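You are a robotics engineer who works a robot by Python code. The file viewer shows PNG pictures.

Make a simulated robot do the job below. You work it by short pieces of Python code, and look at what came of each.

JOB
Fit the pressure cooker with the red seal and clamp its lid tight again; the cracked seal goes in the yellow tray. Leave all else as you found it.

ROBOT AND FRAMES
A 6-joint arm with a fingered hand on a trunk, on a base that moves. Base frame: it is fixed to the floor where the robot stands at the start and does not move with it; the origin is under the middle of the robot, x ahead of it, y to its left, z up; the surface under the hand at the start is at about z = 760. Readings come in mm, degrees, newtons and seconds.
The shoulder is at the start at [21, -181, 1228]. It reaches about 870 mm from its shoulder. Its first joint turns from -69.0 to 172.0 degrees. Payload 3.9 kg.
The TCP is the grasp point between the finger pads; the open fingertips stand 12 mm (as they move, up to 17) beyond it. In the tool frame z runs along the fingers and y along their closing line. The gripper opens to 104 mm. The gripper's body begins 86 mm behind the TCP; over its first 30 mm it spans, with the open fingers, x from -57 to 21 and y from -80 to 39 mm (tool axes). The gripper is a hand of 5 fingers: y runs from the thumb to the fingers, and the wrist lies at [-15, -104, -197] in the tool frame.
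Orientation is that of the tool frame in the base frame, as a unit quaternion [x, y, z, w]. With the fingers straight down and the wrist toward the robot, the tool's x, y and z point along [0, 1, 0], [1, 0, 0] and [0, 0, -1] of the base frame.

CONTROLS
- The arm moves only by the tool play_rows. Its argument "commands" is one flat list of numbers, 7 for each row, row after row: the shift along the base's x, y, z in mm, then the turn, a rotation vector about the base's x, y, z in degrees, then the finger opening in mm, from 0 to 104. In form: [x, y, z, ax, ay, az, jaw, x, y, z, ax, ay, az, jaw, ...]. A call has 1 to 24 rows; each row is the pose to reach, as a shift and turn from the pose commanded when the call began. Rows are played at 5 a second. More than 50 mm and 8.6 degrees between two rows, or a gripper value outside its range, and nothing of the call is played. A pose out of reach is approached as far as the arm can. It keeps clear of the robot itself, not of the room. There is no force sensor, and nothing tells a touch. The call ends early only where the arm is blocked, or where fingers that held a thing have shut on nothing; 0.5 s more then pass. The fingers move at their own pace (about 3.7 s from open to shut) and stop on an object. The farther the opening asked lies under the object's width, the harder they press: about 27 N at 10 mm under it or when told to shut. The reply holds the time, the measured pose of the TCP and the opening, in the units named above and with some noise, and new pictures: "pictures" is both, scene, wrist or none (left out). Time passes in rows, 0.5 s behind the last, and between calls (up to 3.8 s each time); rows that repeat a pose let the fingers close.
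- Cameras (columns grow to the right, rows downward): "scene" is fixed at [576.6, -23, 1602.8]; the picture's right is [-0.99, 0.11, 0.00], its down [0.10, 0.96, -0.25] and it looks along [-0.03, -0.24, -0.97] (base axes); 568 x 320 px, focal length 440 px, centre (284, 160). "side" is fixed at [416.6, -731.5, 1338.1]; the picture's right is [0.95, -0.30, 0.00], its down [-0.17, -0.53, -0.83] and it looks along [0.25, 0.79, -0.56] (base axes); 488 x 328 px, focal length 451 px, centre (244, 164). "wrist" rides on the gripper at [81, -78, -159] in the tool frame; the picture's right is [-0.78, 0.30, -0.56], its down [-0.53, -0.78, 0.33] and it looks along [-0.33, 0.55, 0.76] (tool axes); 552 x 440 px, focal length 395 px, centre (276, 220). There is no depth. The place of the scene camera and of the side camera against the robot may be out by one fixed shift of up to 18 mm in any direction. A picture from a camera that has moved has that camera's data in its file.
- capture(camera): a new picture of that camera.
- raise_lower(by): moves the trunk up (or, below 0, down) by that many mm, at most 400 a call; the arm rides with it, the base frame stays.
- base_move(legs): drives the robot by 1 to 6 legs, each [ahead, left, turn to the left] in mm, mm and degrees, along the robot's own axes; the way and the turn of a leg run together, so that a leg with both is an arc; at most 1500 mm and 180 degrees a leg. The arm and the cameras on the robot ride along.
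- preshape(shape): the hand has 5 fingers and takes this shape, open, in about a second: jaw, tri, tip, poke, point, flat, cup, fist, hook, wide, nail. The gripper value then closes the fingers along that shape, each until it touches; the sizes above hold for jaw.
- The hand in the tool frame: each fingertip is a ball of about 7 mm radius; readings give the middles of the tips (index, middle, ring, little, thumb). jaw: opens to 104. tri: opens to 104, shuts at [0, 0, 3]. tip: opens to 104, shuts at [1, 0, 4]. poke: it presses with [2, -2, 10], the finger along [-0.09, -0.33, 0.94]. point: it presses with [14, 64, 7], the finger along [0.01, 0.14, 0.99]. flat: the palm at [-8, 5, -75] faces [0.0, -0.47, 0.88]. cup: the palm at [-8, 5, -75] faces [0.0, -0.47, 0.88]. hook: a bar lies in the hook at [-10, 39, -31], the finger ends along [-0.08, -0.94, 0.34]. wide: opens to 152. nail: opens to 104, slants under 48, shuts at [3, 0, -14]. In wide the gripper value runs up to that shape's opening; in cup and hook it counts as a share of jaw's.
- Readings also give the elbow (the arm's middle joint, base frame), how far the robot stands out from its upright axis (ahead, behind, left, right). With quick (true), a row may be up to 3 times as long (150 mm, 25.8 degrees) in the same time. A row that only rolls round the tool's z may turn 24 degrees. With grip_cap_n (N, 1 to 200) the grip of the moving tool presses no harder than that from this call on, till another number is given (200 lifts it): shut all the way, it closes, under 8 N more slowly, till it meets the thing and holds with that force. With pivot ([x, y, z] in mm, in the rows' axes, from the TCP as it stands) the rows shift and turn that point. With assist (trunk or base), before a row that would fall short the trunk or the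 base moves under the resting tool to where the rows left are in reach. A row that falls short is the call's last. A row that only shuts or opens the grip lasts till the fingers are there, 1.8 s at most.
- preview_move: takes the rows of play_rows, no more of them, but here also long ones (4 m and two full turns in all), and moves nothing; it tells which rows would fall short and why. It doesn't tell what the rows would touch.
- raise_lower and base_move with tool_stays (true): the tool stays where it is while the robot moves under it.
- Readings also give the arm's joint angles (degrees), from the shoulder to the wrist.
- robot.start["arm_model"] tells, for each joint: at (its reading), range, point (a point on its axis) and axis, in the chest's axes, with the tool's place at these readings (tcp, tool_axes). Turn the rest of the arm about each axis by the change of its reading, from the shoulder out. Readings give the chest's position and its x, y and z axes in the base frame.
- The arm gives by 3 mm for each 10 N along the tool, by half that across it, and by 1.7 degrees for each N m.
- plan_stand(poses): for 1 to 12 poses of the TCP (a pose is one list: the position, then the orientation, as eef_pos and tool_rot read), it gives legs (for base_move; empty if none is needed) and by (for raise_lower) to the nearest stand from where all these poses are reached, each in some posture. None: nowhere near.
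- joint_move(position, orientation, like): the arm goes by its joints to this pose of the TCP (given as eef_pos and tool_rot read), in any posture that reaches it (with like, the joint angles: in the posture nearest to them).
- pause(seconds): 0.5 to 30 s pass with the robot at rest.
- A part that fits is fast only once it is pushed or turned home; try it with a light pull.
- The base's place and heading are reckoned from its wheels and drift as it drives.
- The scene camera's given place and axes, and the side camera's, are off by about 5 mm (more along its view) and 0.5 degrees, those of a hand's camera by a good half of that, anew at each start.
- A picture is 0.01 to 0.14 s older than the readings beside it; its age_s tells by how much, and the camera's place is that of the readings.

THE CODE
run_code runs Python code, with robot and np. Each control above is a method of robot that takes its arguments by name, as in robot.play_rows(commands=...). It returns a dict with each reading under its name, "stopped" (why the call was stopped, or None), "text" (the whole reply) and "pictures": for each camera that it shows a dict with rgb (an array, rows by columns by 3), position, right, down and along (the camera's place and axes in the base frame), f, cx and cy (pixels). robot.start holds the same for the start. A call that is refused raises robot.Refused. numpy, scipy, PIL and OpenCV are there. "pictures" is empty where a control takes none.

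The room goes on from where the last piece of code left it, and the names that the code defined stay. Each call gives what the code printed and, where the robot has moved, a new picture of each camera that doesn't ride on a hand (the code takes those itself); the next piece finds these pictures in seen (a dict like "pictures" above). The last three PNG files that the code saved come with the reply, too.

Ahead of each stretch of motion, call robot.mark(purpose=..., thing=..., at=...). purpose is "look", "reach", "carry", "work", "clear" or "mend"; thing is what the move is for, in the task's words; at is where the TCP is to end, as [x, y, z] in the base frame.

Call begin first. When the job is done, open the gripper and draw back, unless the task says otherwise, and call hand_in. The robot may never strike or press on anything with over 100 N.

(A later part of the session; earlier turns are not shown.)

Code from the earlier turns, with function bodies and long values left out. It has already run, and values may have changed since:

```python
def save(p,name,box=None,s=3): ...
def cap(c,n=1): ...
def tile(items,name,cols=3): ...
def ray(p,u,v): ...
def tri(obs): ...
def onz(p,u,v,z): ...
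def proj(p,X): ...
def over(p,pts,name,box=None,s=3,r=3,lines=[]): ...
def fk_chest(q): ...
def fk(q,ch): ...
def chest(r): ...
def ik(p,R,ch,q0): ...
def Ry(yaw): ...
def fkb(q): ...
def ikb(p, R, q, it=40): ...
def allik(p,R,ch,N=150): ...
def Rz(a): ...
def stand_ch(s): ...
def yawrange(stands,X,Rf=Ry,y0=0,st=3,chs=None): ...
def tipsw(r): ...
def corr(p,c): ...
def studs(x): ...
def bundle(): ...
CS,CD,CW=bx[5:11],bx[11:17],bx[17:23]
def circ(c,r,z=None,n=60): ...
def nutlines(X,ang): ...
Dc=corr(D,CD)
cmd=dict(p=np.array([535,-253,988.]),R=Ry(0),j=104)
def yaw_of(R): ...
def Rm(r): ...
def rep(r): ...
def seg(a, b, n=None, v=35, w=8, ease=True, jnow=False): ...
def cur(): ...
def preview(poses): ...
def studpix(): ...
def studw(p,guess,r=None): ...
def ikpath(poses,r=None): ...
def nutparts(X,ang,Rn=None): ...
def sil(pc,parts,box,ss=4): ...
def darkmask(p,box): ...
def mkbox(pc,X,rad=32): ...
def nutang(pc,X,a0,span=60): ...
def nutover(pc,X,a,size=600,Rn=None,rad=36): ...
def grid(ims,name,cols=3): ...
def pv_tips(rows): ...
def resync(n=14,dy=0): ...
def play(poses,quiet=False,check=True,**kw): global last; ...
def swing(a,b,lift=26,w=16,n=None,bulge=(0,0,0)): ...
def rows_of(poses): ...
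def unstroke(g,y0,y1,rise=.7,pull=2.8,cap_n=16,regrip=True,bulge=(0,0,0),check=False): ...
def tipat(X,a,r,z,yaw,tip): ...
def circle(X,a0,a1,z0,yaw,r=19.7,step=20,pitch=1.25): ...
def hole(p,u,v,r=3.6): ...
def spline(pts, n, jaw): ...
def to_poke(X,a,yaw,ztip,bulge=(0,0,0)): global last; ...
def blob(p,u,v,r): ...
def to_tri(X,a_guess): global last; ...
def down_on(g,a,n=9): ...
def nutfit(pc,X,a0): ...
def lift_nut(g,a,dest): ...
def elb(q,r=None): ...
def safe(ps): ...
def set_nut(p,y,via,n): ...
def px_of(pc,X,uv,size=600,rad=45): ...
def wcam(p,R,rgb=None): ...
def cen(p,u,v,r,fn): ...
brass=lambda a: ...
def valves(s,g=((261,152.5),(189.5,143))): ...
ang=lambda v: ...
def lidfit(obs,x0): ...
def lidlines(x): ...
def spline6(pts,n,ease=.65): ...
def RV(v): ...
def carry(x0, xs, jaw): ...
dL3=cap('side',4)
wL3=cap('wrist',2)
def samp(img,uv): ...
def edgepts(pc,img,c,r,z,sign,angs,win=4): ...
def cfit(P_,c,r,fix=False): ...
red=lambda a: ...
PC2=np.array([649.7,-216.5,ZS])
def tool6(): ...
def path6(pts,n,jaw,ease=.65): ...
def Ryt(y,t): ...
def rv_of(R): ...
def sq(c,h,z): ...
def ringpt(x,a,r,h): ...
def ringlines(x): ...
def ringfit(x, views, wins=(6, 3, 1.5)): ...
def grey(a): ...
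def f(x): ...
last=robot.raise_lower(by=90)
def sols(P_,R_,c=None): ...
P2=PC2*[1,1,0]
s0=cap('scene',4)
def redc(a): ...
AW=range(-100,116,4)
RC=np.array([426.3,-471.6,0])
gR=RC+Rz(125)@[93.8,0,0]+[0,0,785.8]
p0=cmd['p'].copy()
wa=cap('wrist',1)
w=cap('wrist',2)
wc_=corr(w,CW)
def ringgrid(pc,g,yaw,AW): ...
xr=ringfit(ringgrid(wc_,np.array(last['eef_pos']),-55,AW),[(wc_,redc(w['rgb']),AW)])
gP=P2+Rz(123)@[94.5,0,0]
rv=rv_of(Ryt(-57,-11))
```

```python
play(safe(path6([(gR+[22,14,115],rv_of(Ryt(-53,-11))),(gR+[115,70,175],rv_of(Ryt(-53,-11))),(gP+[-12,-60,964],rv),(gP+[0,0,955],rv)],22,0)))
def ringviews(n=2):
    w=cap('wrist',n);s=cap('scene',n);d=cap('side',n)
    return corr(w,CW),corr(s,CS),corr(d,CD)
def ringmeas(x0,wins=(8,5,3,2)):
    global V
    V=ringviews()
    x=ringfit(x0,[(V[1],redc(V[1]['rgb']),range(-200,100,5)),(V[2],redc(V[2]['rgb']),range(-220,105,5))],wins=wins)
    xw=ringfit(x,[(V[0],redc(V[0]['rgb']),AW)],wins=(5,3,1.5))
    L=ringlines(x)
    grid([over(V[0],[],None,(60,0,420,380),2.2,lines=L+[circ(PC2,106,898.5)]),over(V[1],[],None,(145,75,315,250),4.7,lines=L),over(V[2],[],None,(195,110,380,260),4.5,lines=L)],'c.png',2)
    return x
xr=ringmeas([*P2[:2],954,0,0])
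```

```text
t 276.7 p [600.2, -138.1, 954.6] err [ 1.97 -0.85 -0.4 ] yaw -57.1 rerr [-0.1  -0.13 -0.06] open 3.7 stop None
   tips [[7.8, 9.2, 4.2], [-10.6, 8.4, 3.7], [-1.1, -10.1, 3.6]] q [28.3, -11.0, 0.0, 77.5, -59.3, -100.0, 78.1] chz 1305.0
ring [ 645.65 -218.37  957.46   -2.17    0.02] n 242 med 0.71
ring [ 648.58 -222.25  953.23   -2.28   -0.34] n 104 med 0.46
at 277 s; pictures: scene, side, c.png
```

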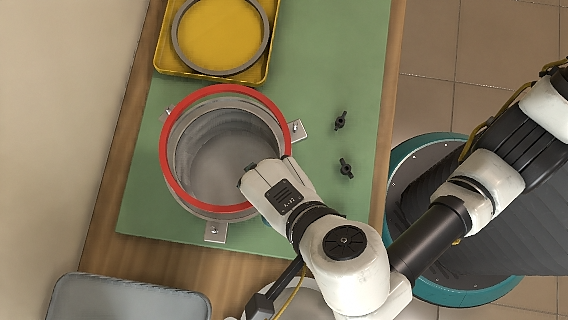

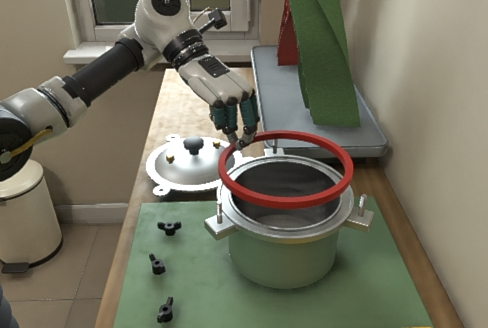

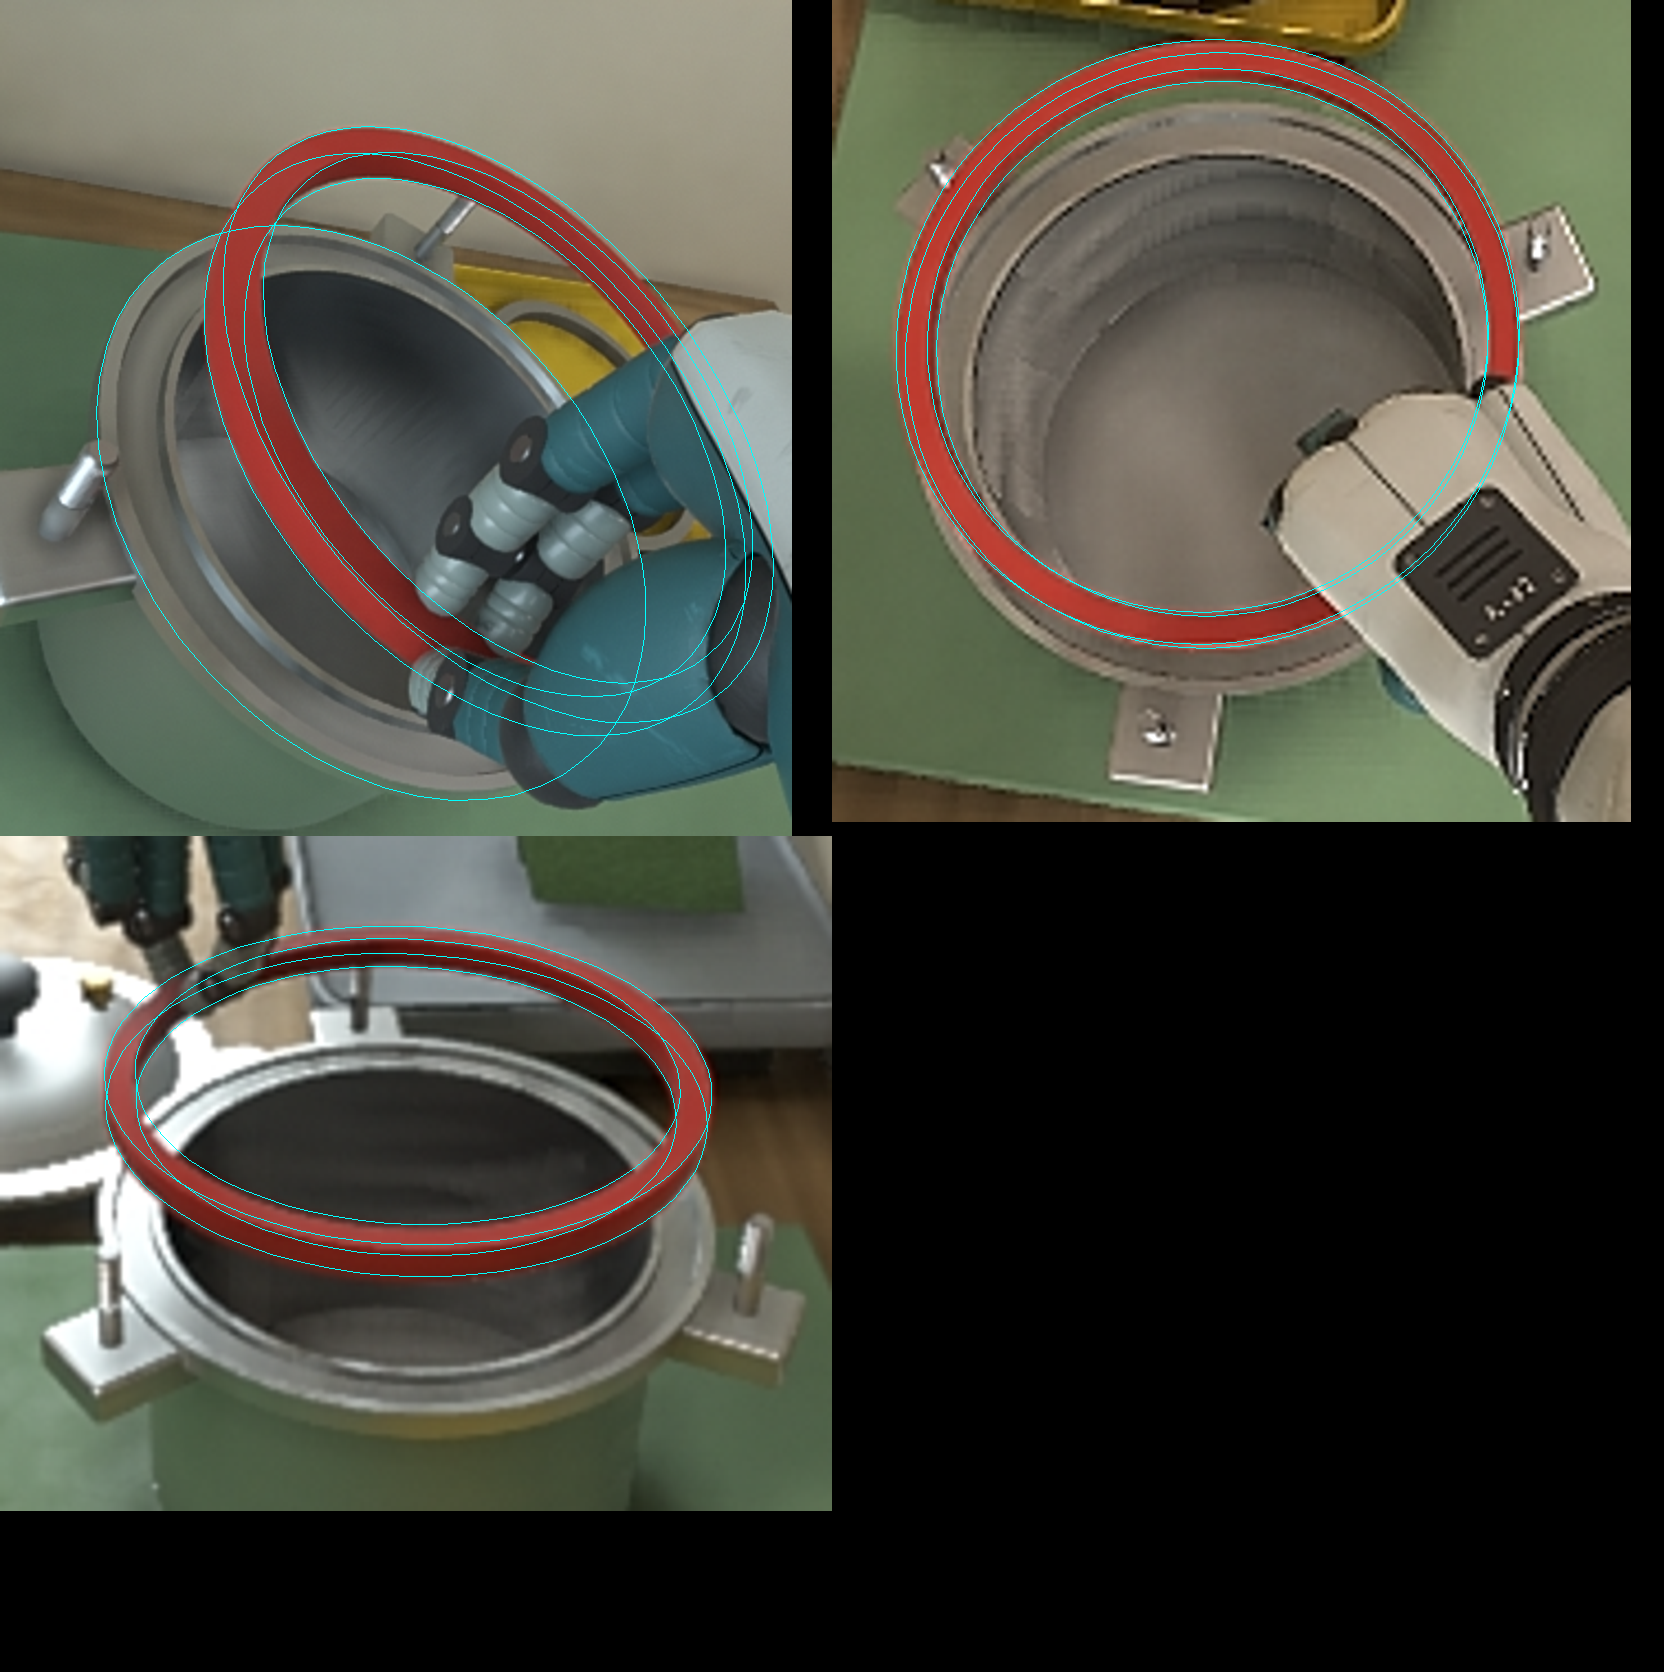

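```python
x0=np.r_[xr,0]
play(safe(carry(x0,spline6([x0,[649.7,-216.4,915.5,0,0,0]],7),0)),check=False)
xr=ringmeas([649.7,-216.4,915.5,0,0],(5,3,2))
```

```text
t 278.4 p [601.7, -136.5, 915.0] err [-0.58 -1.26 -1.09] yaw -57.2 rerr [-0.54  0.17 -0.05] open 3.6 stop None
   tips [[7.8, 9.2, 4.2], [-10.6, 8.4, 3.7], [-1.1, -10.1, 3.6]] q [26.7, -10.1, 0.0, 73.5, -56.2, -96.4, 83.5] chz 1305.0
ring [ 648.63 -214.71  915.21   -0.39   -0.33] n 245 med 0.71
ring [ 648.46 -216.3   914.34   -0.17   -0.03] n 103 med 0.31
at 278 s; pictures: scene, side, c.png
```

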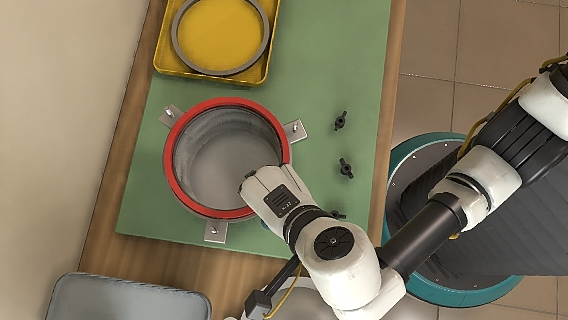

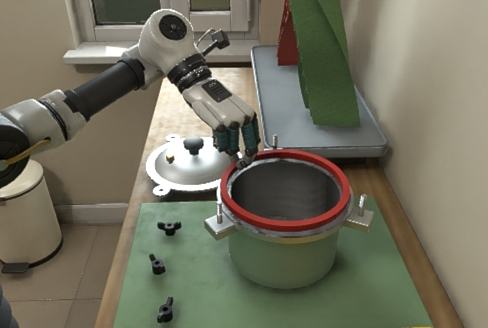

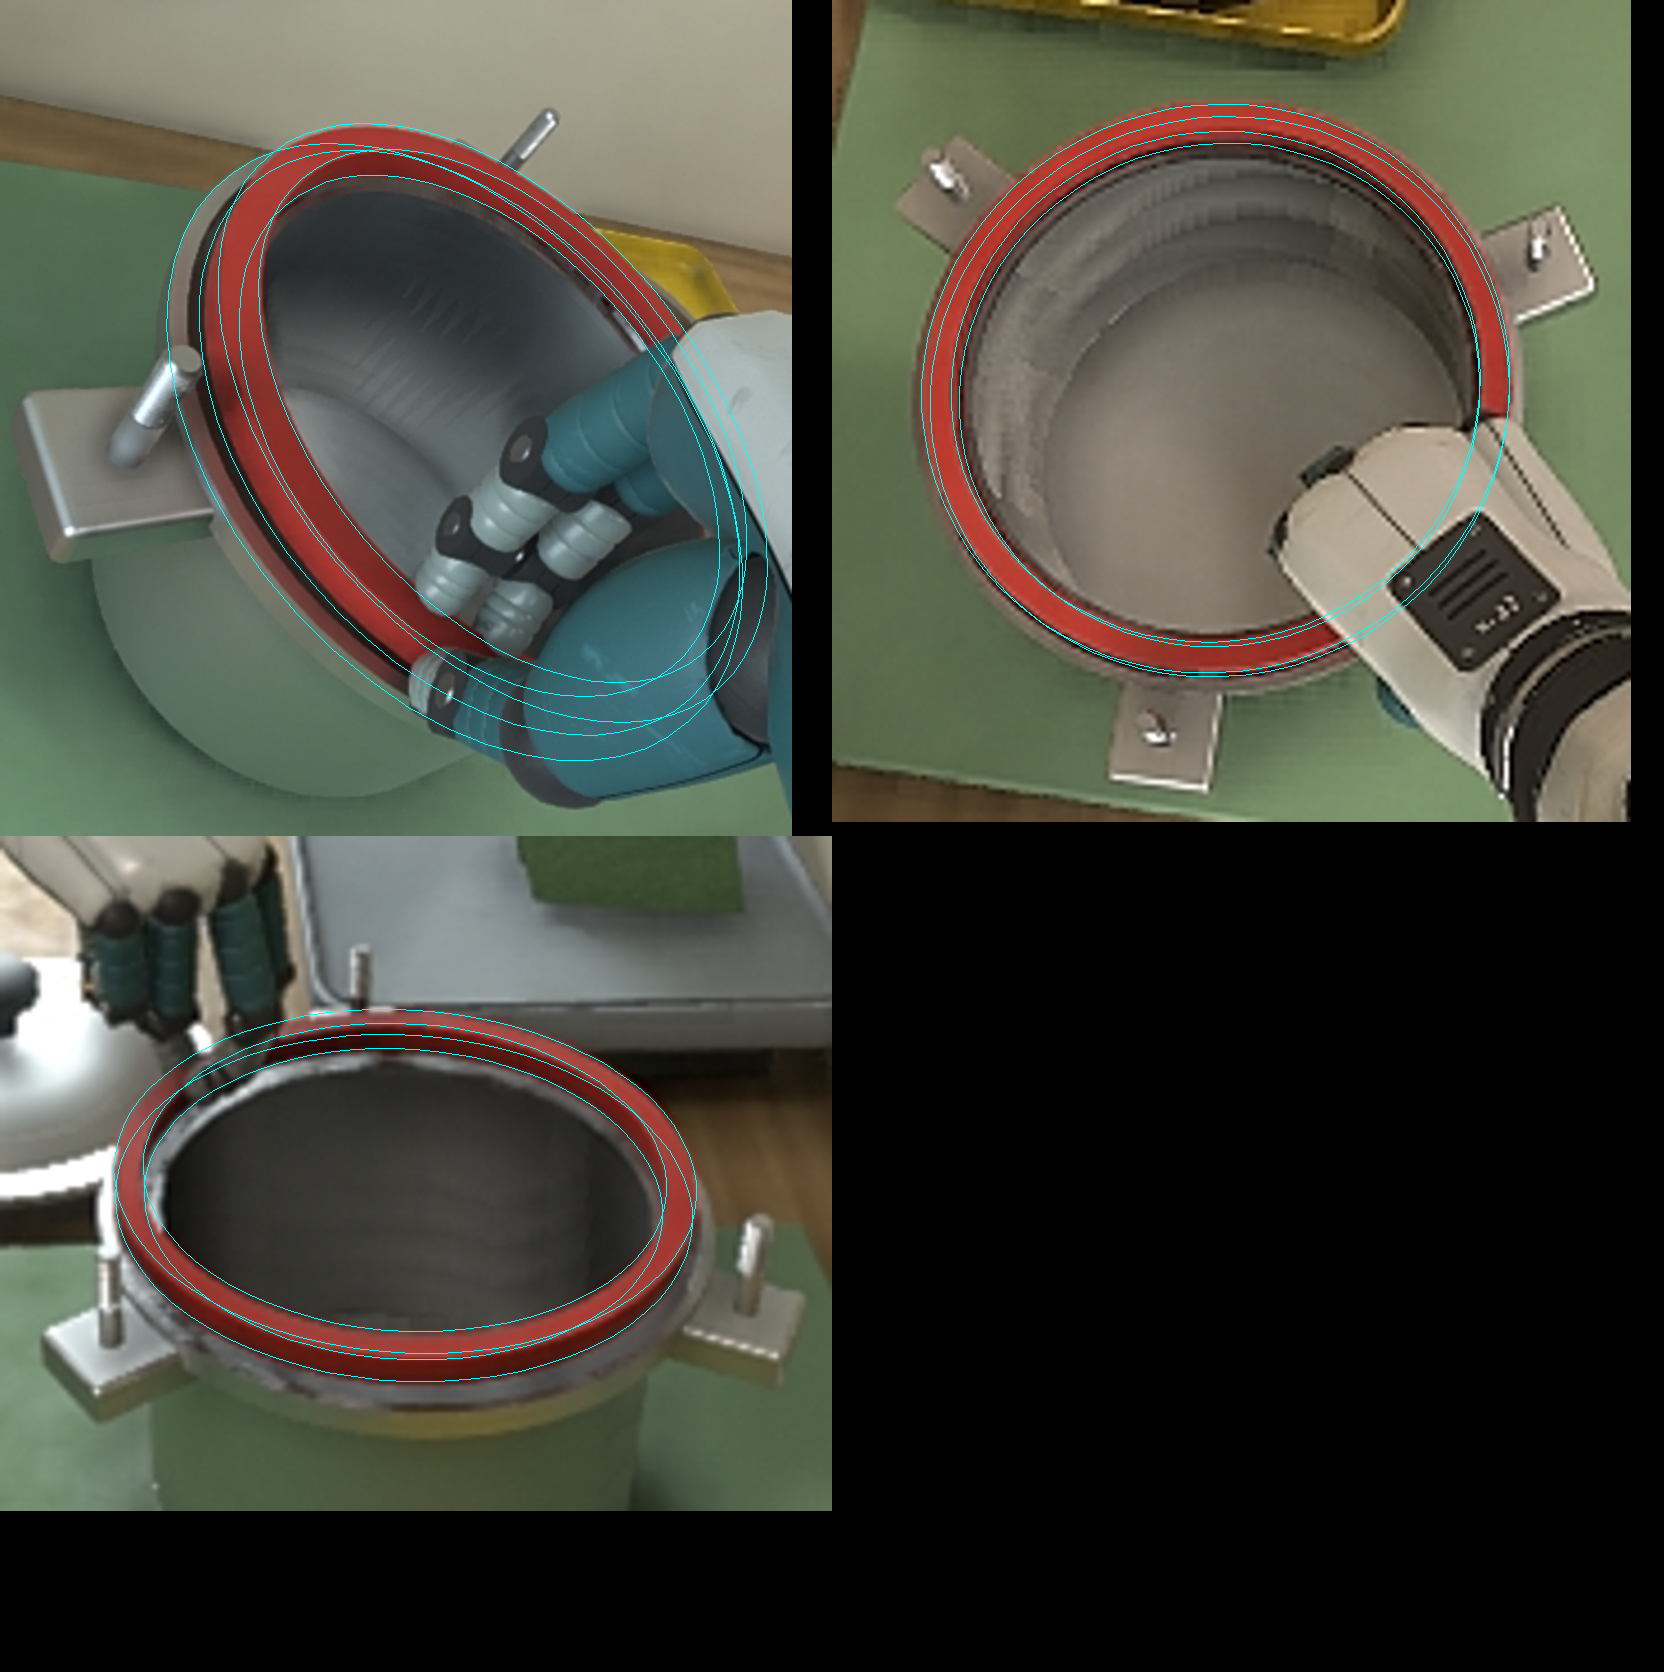

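```python
p0=cmd['p'].copy();R0=cmd['R']
play([(p0+[1.1,-1.3,-dz],R0,0) for dz in (1,3,5,7,8.5)],check=False)
xr=ringmeas([649.7,-216.4,907.5,0,0],(4,3,2))
```

```text
t 279.6 p [603.0, -135.3, 912.3] err [-0.38  1.24  4.71] yaw -57.5 rerr [-0.08 -0.19 -0.23] open 3.9 stop None
   tips [[7.8, 9.2, 4.2], [-10.6, 8.4, 3.7], [-1.1, -10.1, 3.6]] q [26.6, -9.8, 0.0, 73.1, -55.6, -95.8, 84.2] chz 1304.2
ring [ 650.96 -216.35  911.06    1.01    1.5 ] n 244 med 0.83
ring [ 649.4  -214.71  912.65    0.43    0.48] n 103 med 0.35
at 280 s; pictures: scene, side, c.png
```

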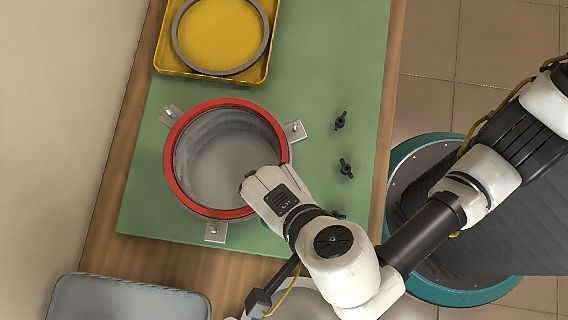

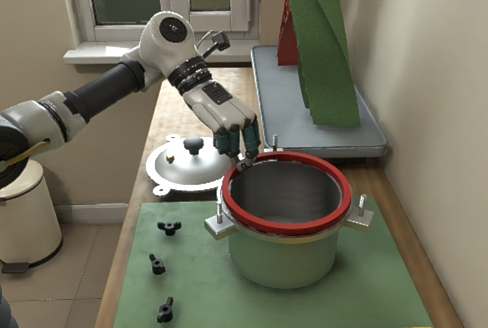

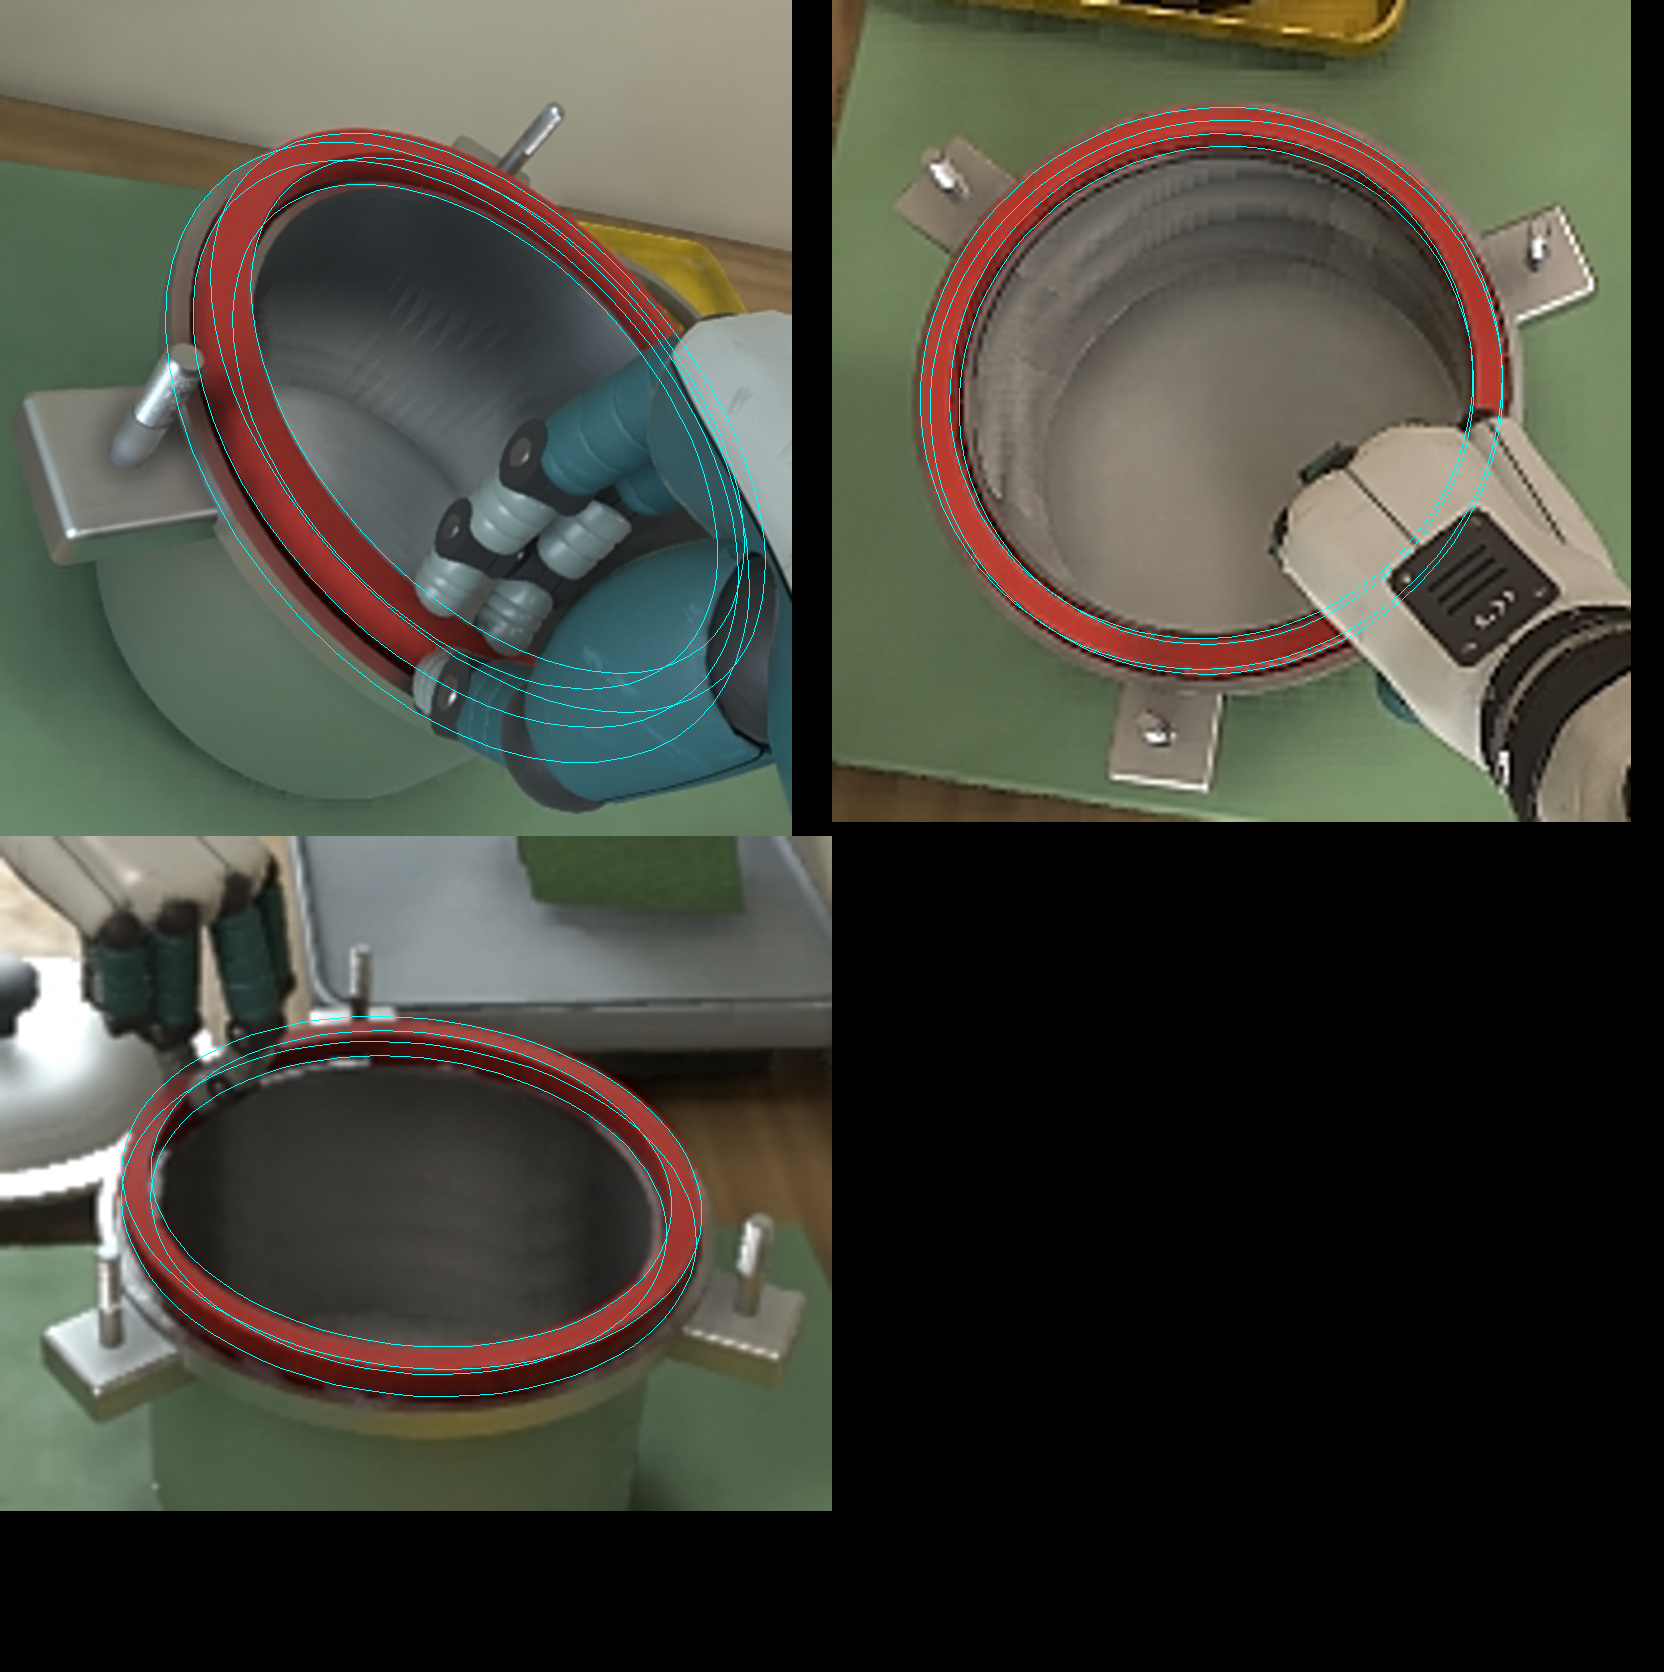

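```python
p1=cmd['p']+[-.6,0,5]
robot.mark(purpose='clear',thing='red seal',at=(p1+[0,0,22]).tolist())
play([(p1,R0,0),(p1,R0,22)],check=False)
play([(p1+[0,0,8],R0,22),(p1+[0,0,17],R0,22),(p1+[0,0,22],R0,22)],check=False)
xr=ringmeas([649.7,-216.4,908,0,0],(4,3,2))
print('inner top',cfit(edgepts(V[1],V[1]['rgb'][...,0].astype(float),[649,-216],89,906.5,1,range(-200,100,5)),[648,-217],90),cfit(edgepts(V[2],V[2]['rgb'][...,0].astype(float),[649,-216],89,906.5,1,range(-200,100,5)),[648,-217],90))
grid([over(V[2],[],None,(205,140,375,255),5),over(corr(dL3,CD),[],None,(205,140,375,255),5),over(V[0],[],None,(60,40,420,380),2.3)],'b.png',2)
```

```text
t 281.3 p [601.7, -136.5, 912.1] err [-1.08  0.04 -0.49] yaw -57.2 rerr [-0.34 -0.13 -0.02] open 22.2 stop None
   tips [[8.2, 18.4, 3.9], [-9.2, 17.0, 3.1], [-0.2, -19.6, 3.0]] q [26.3, -10.0, 0.0, 73.4, -55.9, -95.9, 84.0] chz 1305.5
t 282.4 p [602.1, -135.7, 934.2] err [-0.68  0.84 -0.39] yaw -57.2 rerr [-0.34 -0.13 -0.02] open 22.2 stop None
   tips [[8.2, 18.4, 3.9], [-9.2, 17.0, 3.1], [-0.2, -19.6, 3.0]] q [27.4, -10.3, 0.0, 75.9, -56.5, -98.1, 81.2] chz 1305.5
ring [ 649.51 -216.64  908.43    0.05   -0.69] n 246 med 0.62
ring [ 650.99 -219.99  903.41   -0.6     0.02] n 103 med 0.32
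inner top (array([ 649.43, -217.13,   89.34]), np.float64(0.23099793581823036), 60) (array([ 649.35, -217.07,   88.97]), np.float64(0.2889655254253185), 60)
at 282 s; pictures: scene, side, c.png, b.png
```

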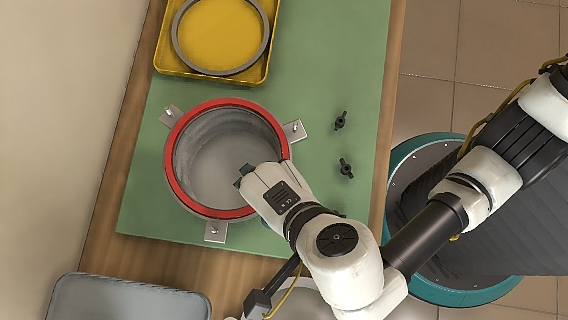

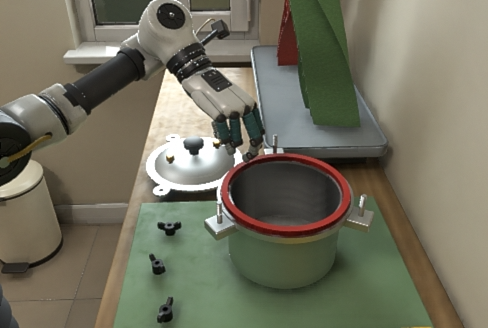

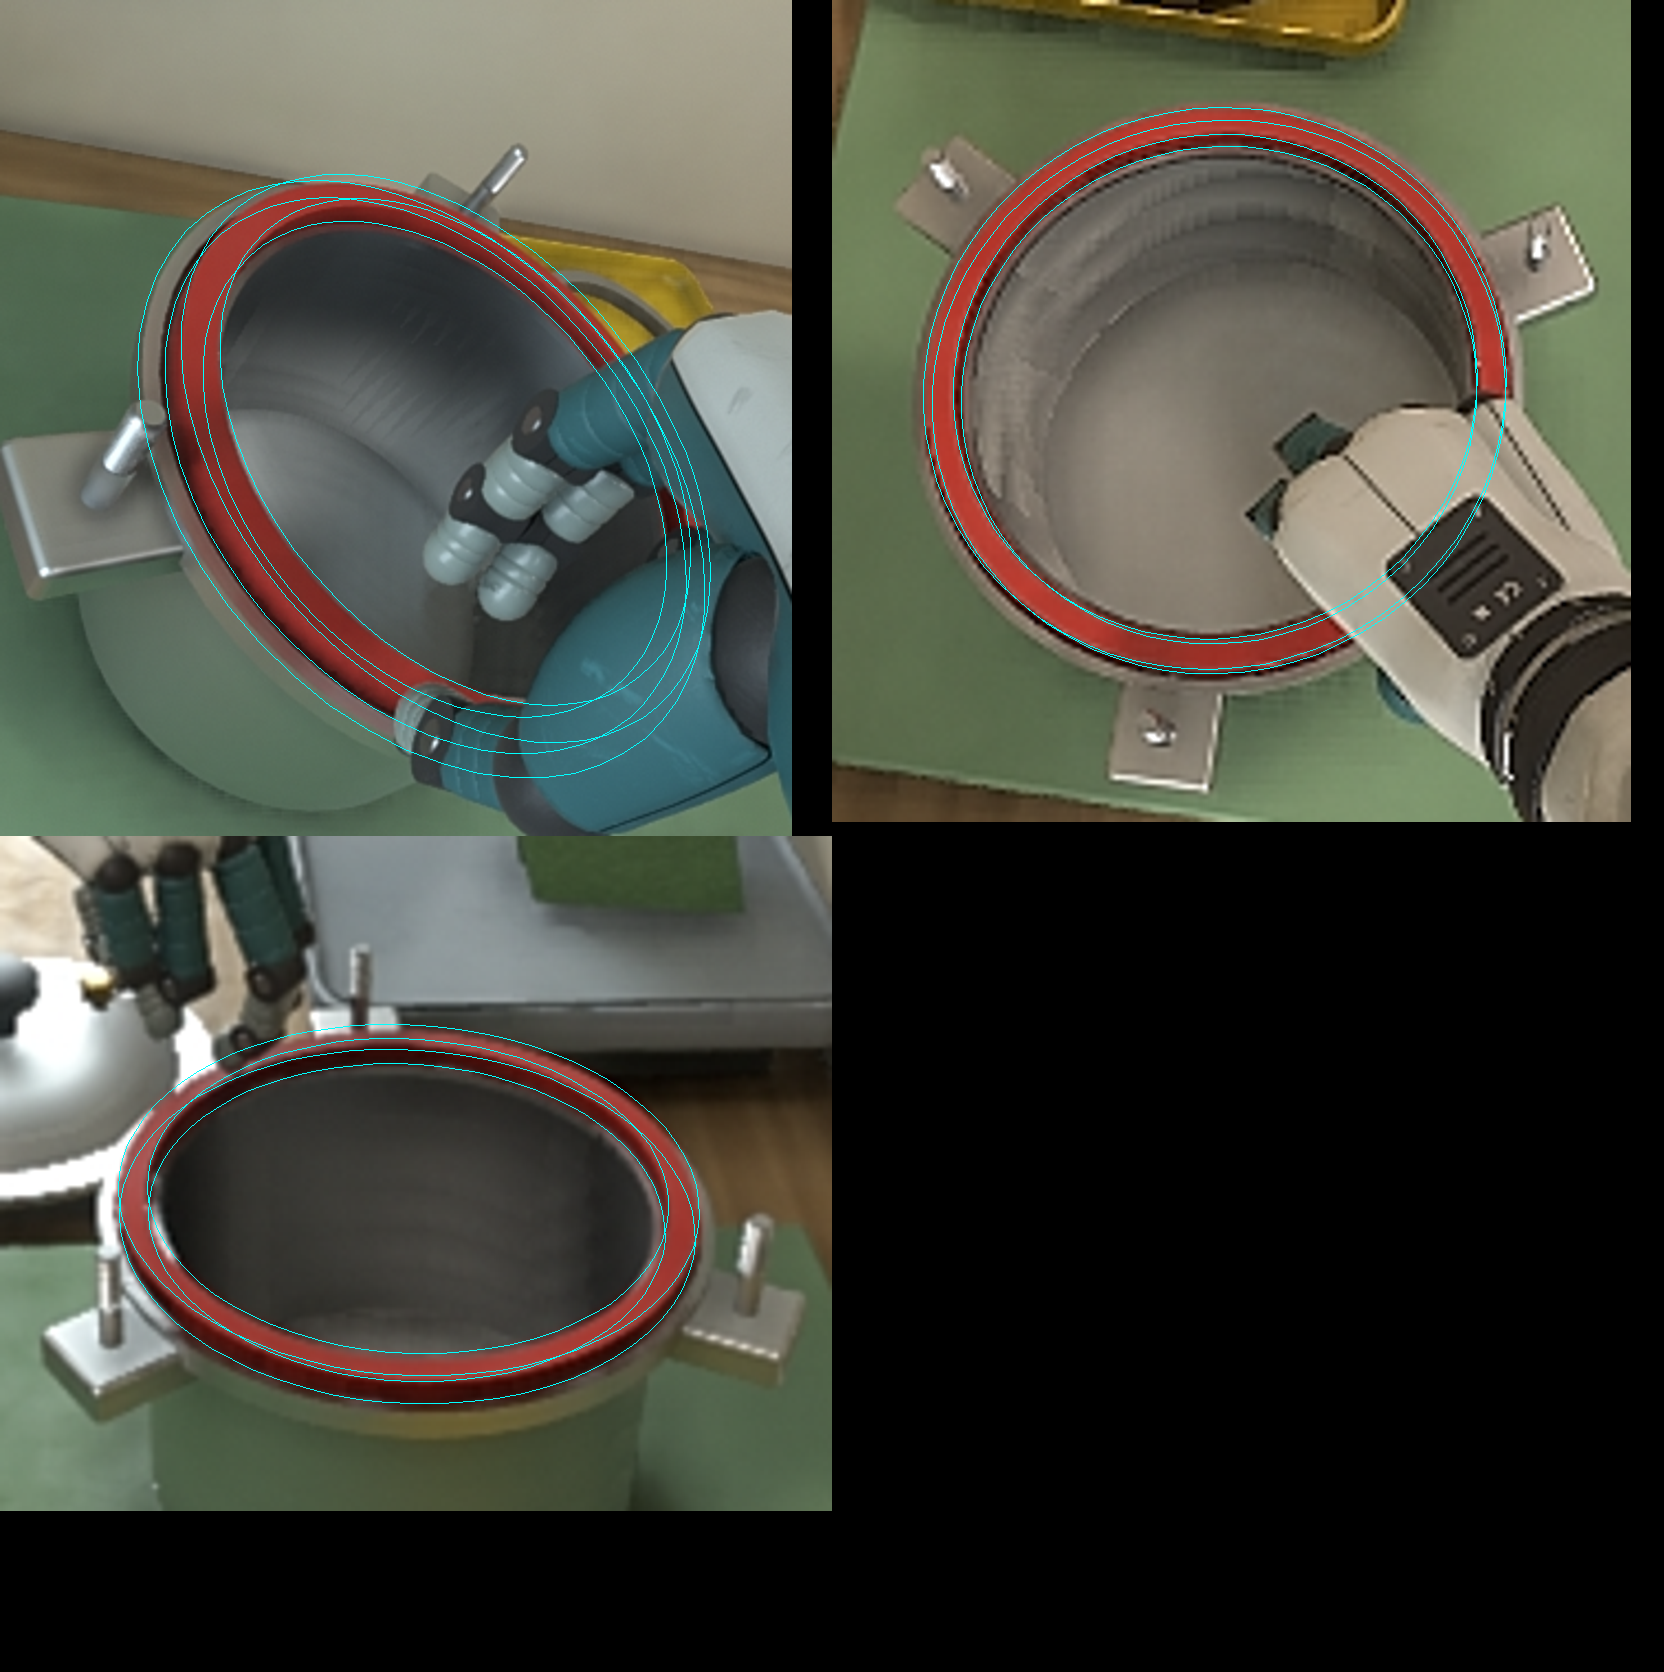

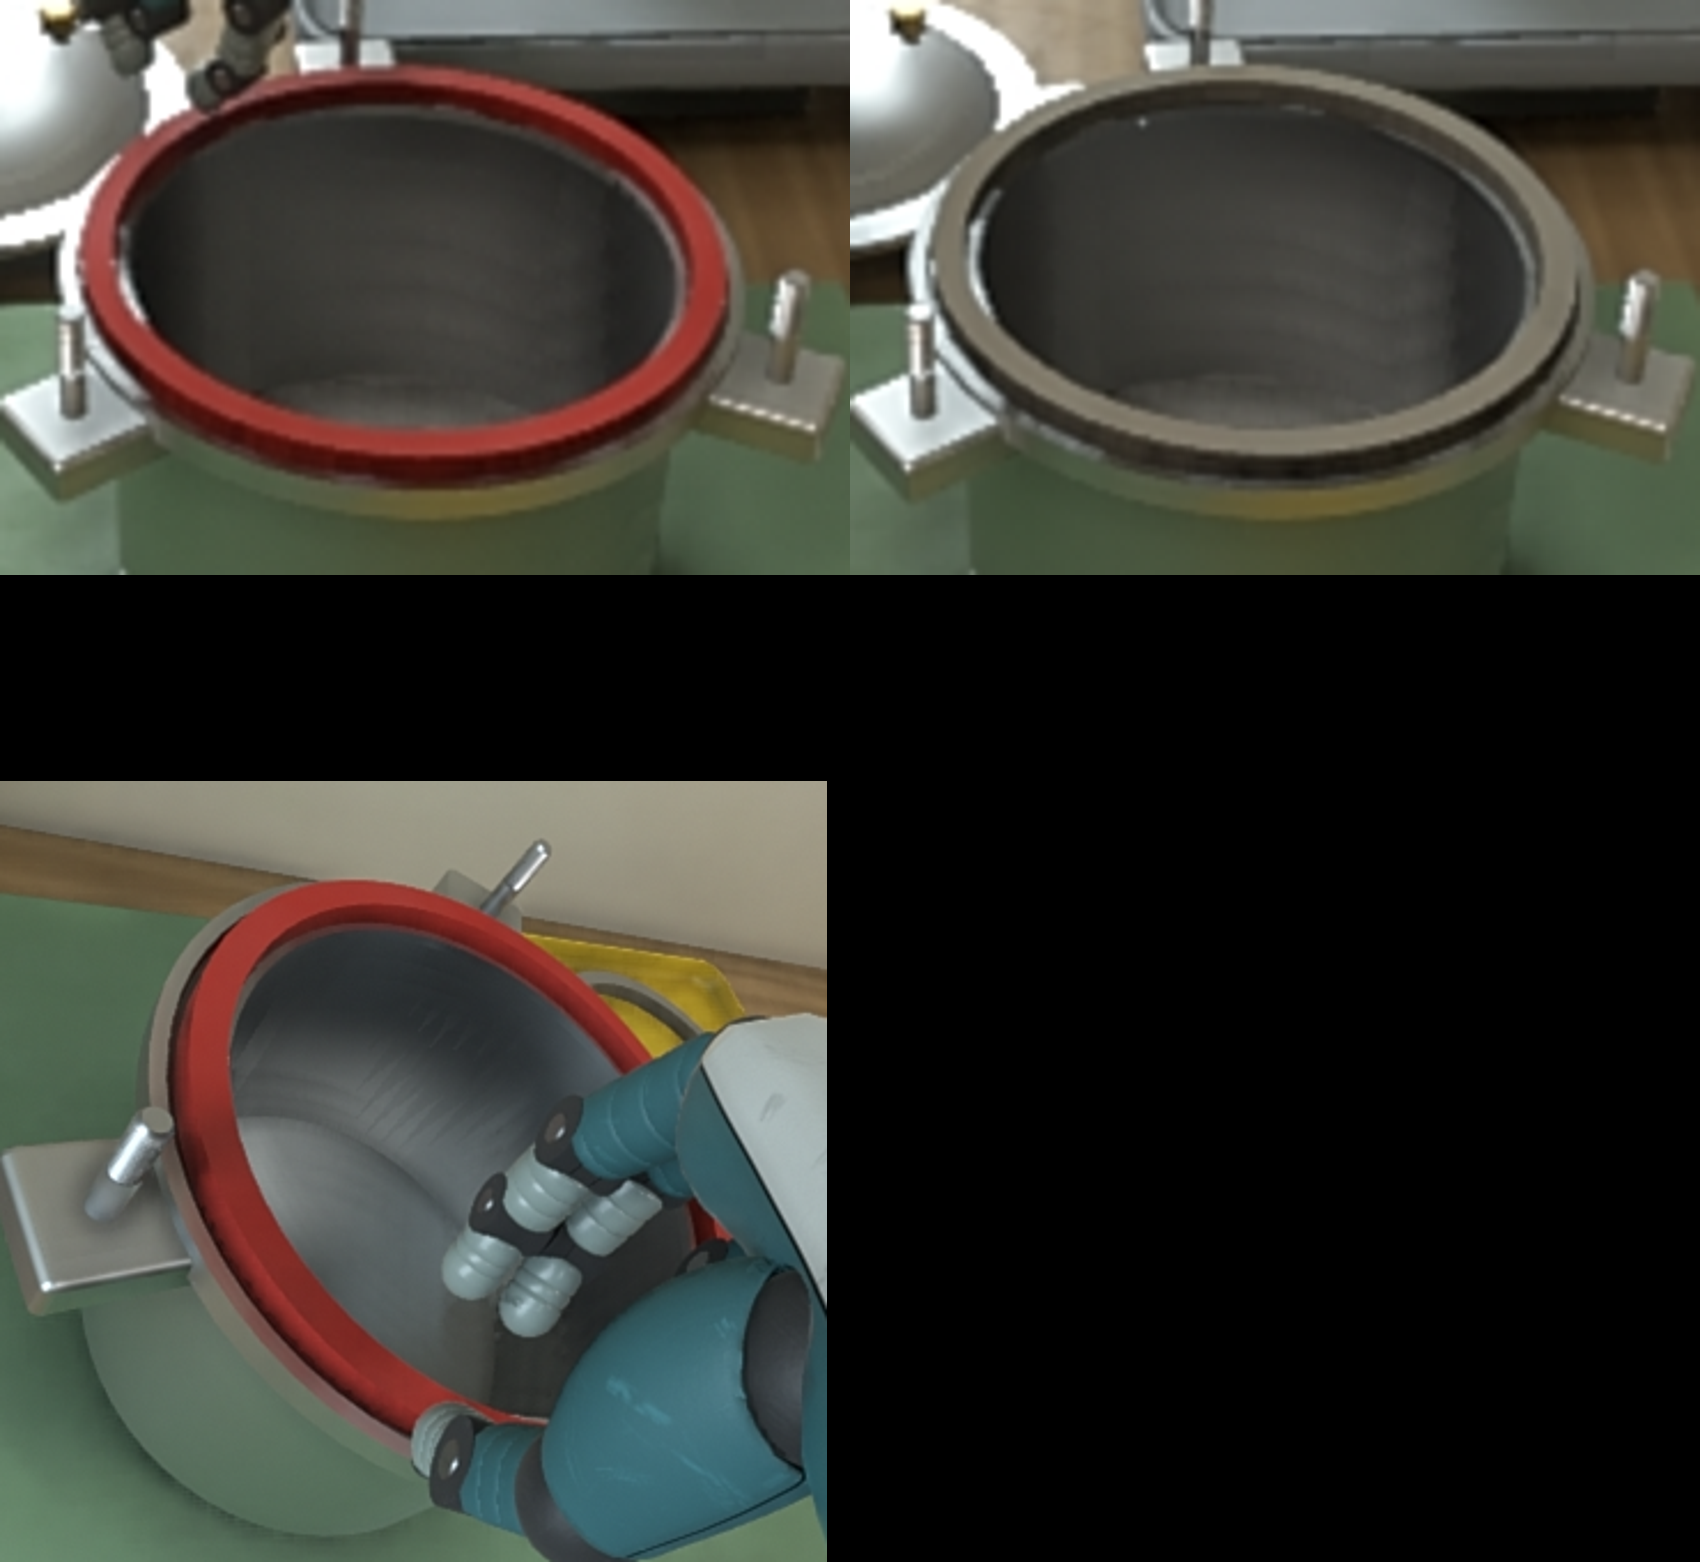

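```python
VPOT=V
xl=lidfit([(corr(wL3,CW),'C',268.5,111.5,1.5),(corr(wL3,CW),'B',348,412,1.5),(Dc,'A',161,189.9,.5),(Dc,'C',173,137.3,.5)],[565,87,779,0,0,28])
gK=np.array([565.0,83.2,817.0]);RK=Ryt(88,9.5)
robot.mark(purpose='reach',thing='lid knob',at=gK.tolist())
ps=path6([([618,-125,962],rv_of(Ryt(-35,-4))),([630,-85,972],rv_of(Ryt(25,2))),([598,5,945],rv_of(Ryt(76,7))),(gK+[3,-8,70],rv_of(RK)),(gK+[0,0,28],rv_of(RK)),(gK,rv_of(RK))],24,62)
play(safe(ps),quick=True)
w=cap('wrist',2)
over(corr(w,CW),[],'c.png',None,2,lines=lidlines(np.r_[565.2,87.4,779,0,0,28]))
```

```text
lid [564.8   86.12 779.49  -0.03   0.47  28.52] res [ 0.34 -0.17 -0.02  0.08  0.06 -0.01 -0.18  0.39]
t 287.6 p [565.5, 85.2, 817.0] err [0.5 2.  0. ] yaw 87.8 rerr [ 0.21  0.04 -0.19] open 62.4 stop None
   tips [[9.7, 38.5, 3.7], [-9.9, 37.8, 4.0], [-0.5, -39.5, 2.5]] q [41.7, -10.1, 0.0, 49.0, 14.5, -73.6, -54.1] chz 1305.6
at 288 s; pictures: scene, side, c.png
```

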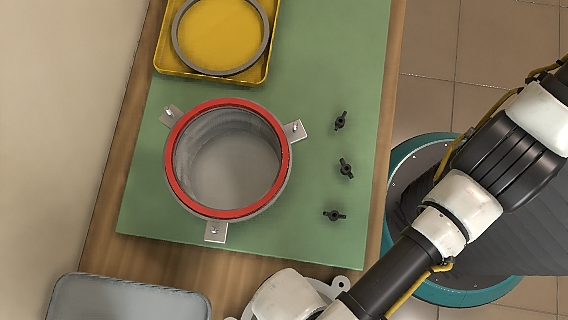

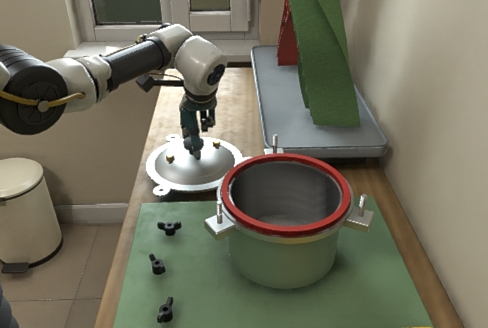

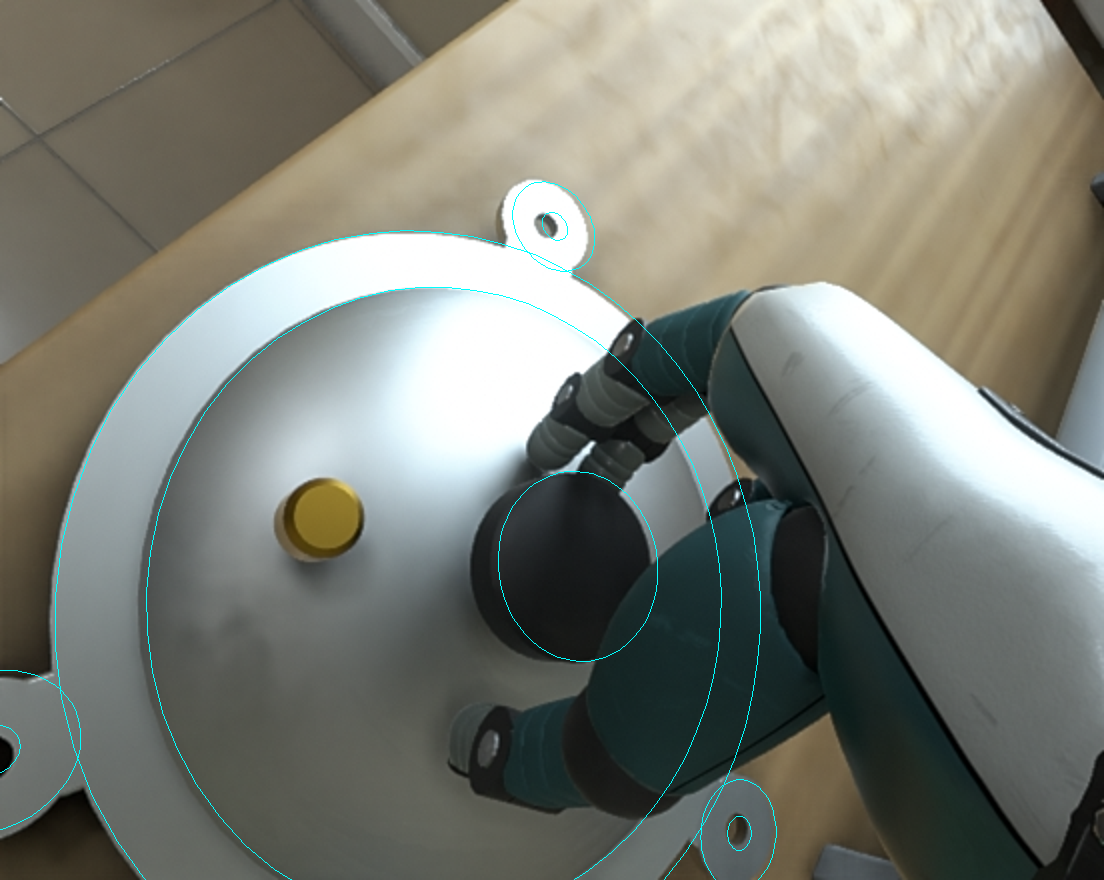

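```python
sP=cap('scene',4);dP=cap('side',4)
gK=gK+[-1.2,-1,0]
play([(gK,RK,58),(gK,RK,15)],grip_cap_n=22,check=False)
wa=cap('wrist',1)
robot.mark(purpose='carry',thing='lid',at=[648,-220,950])
play([(gK+[0,0,z],RK,15) for z in (3,8,15,24,32,38)],check=False)
wb=cap('wrist',2);db=cap('side',2)
x_=np.r_[564.8,86.3,779.3+38,0,0,28.5]
grid([over(corr(wa,CW),[],None,(0,60,420,440),2,lines=lidlines(x_-[0,0,38,0,0,0])),over(corr(wb,CW),[],None,(0,60,420,440),2,lines=lidlines(x_)),over(corr(db,CD),[],None,(120,90,280,220),5.2,lines=lidlines(x_))],'c.png',2)
```

```text
t 288.9 p [562.6, 84.3, 817.4] err [-1.2  2.1  0.4] yaw 87.8 rerr [ 0.09 -0.07 -0.18] open 31.0 stop None
   tips [[8.6, 23.1, 3.4], [-9.2, 22.1, 2.9], [1.2, -18.8, 1.3]] q [41.1, -10.3, 0.0, 49.9, 14.2, -73.9, -54.0] chz 1304.9
t 290.6 p [563.0, 82.3, 854.6] err [-0.8  0.1 -0.4] yaw 87.8 rerr [-0.14  0.16 -0.2 ] open 28.9 stop None
   tips [[8.6, 23.1, 3.4], [-8.2, 20.6, 3.1], [1.2, -18.8, 1.3]] q [40.2, -10.9, 0.0, 58.5, 13.0, -81.5, -51.8] chz 1305.7
at 291 s; pictures: scene, side, c.png
```

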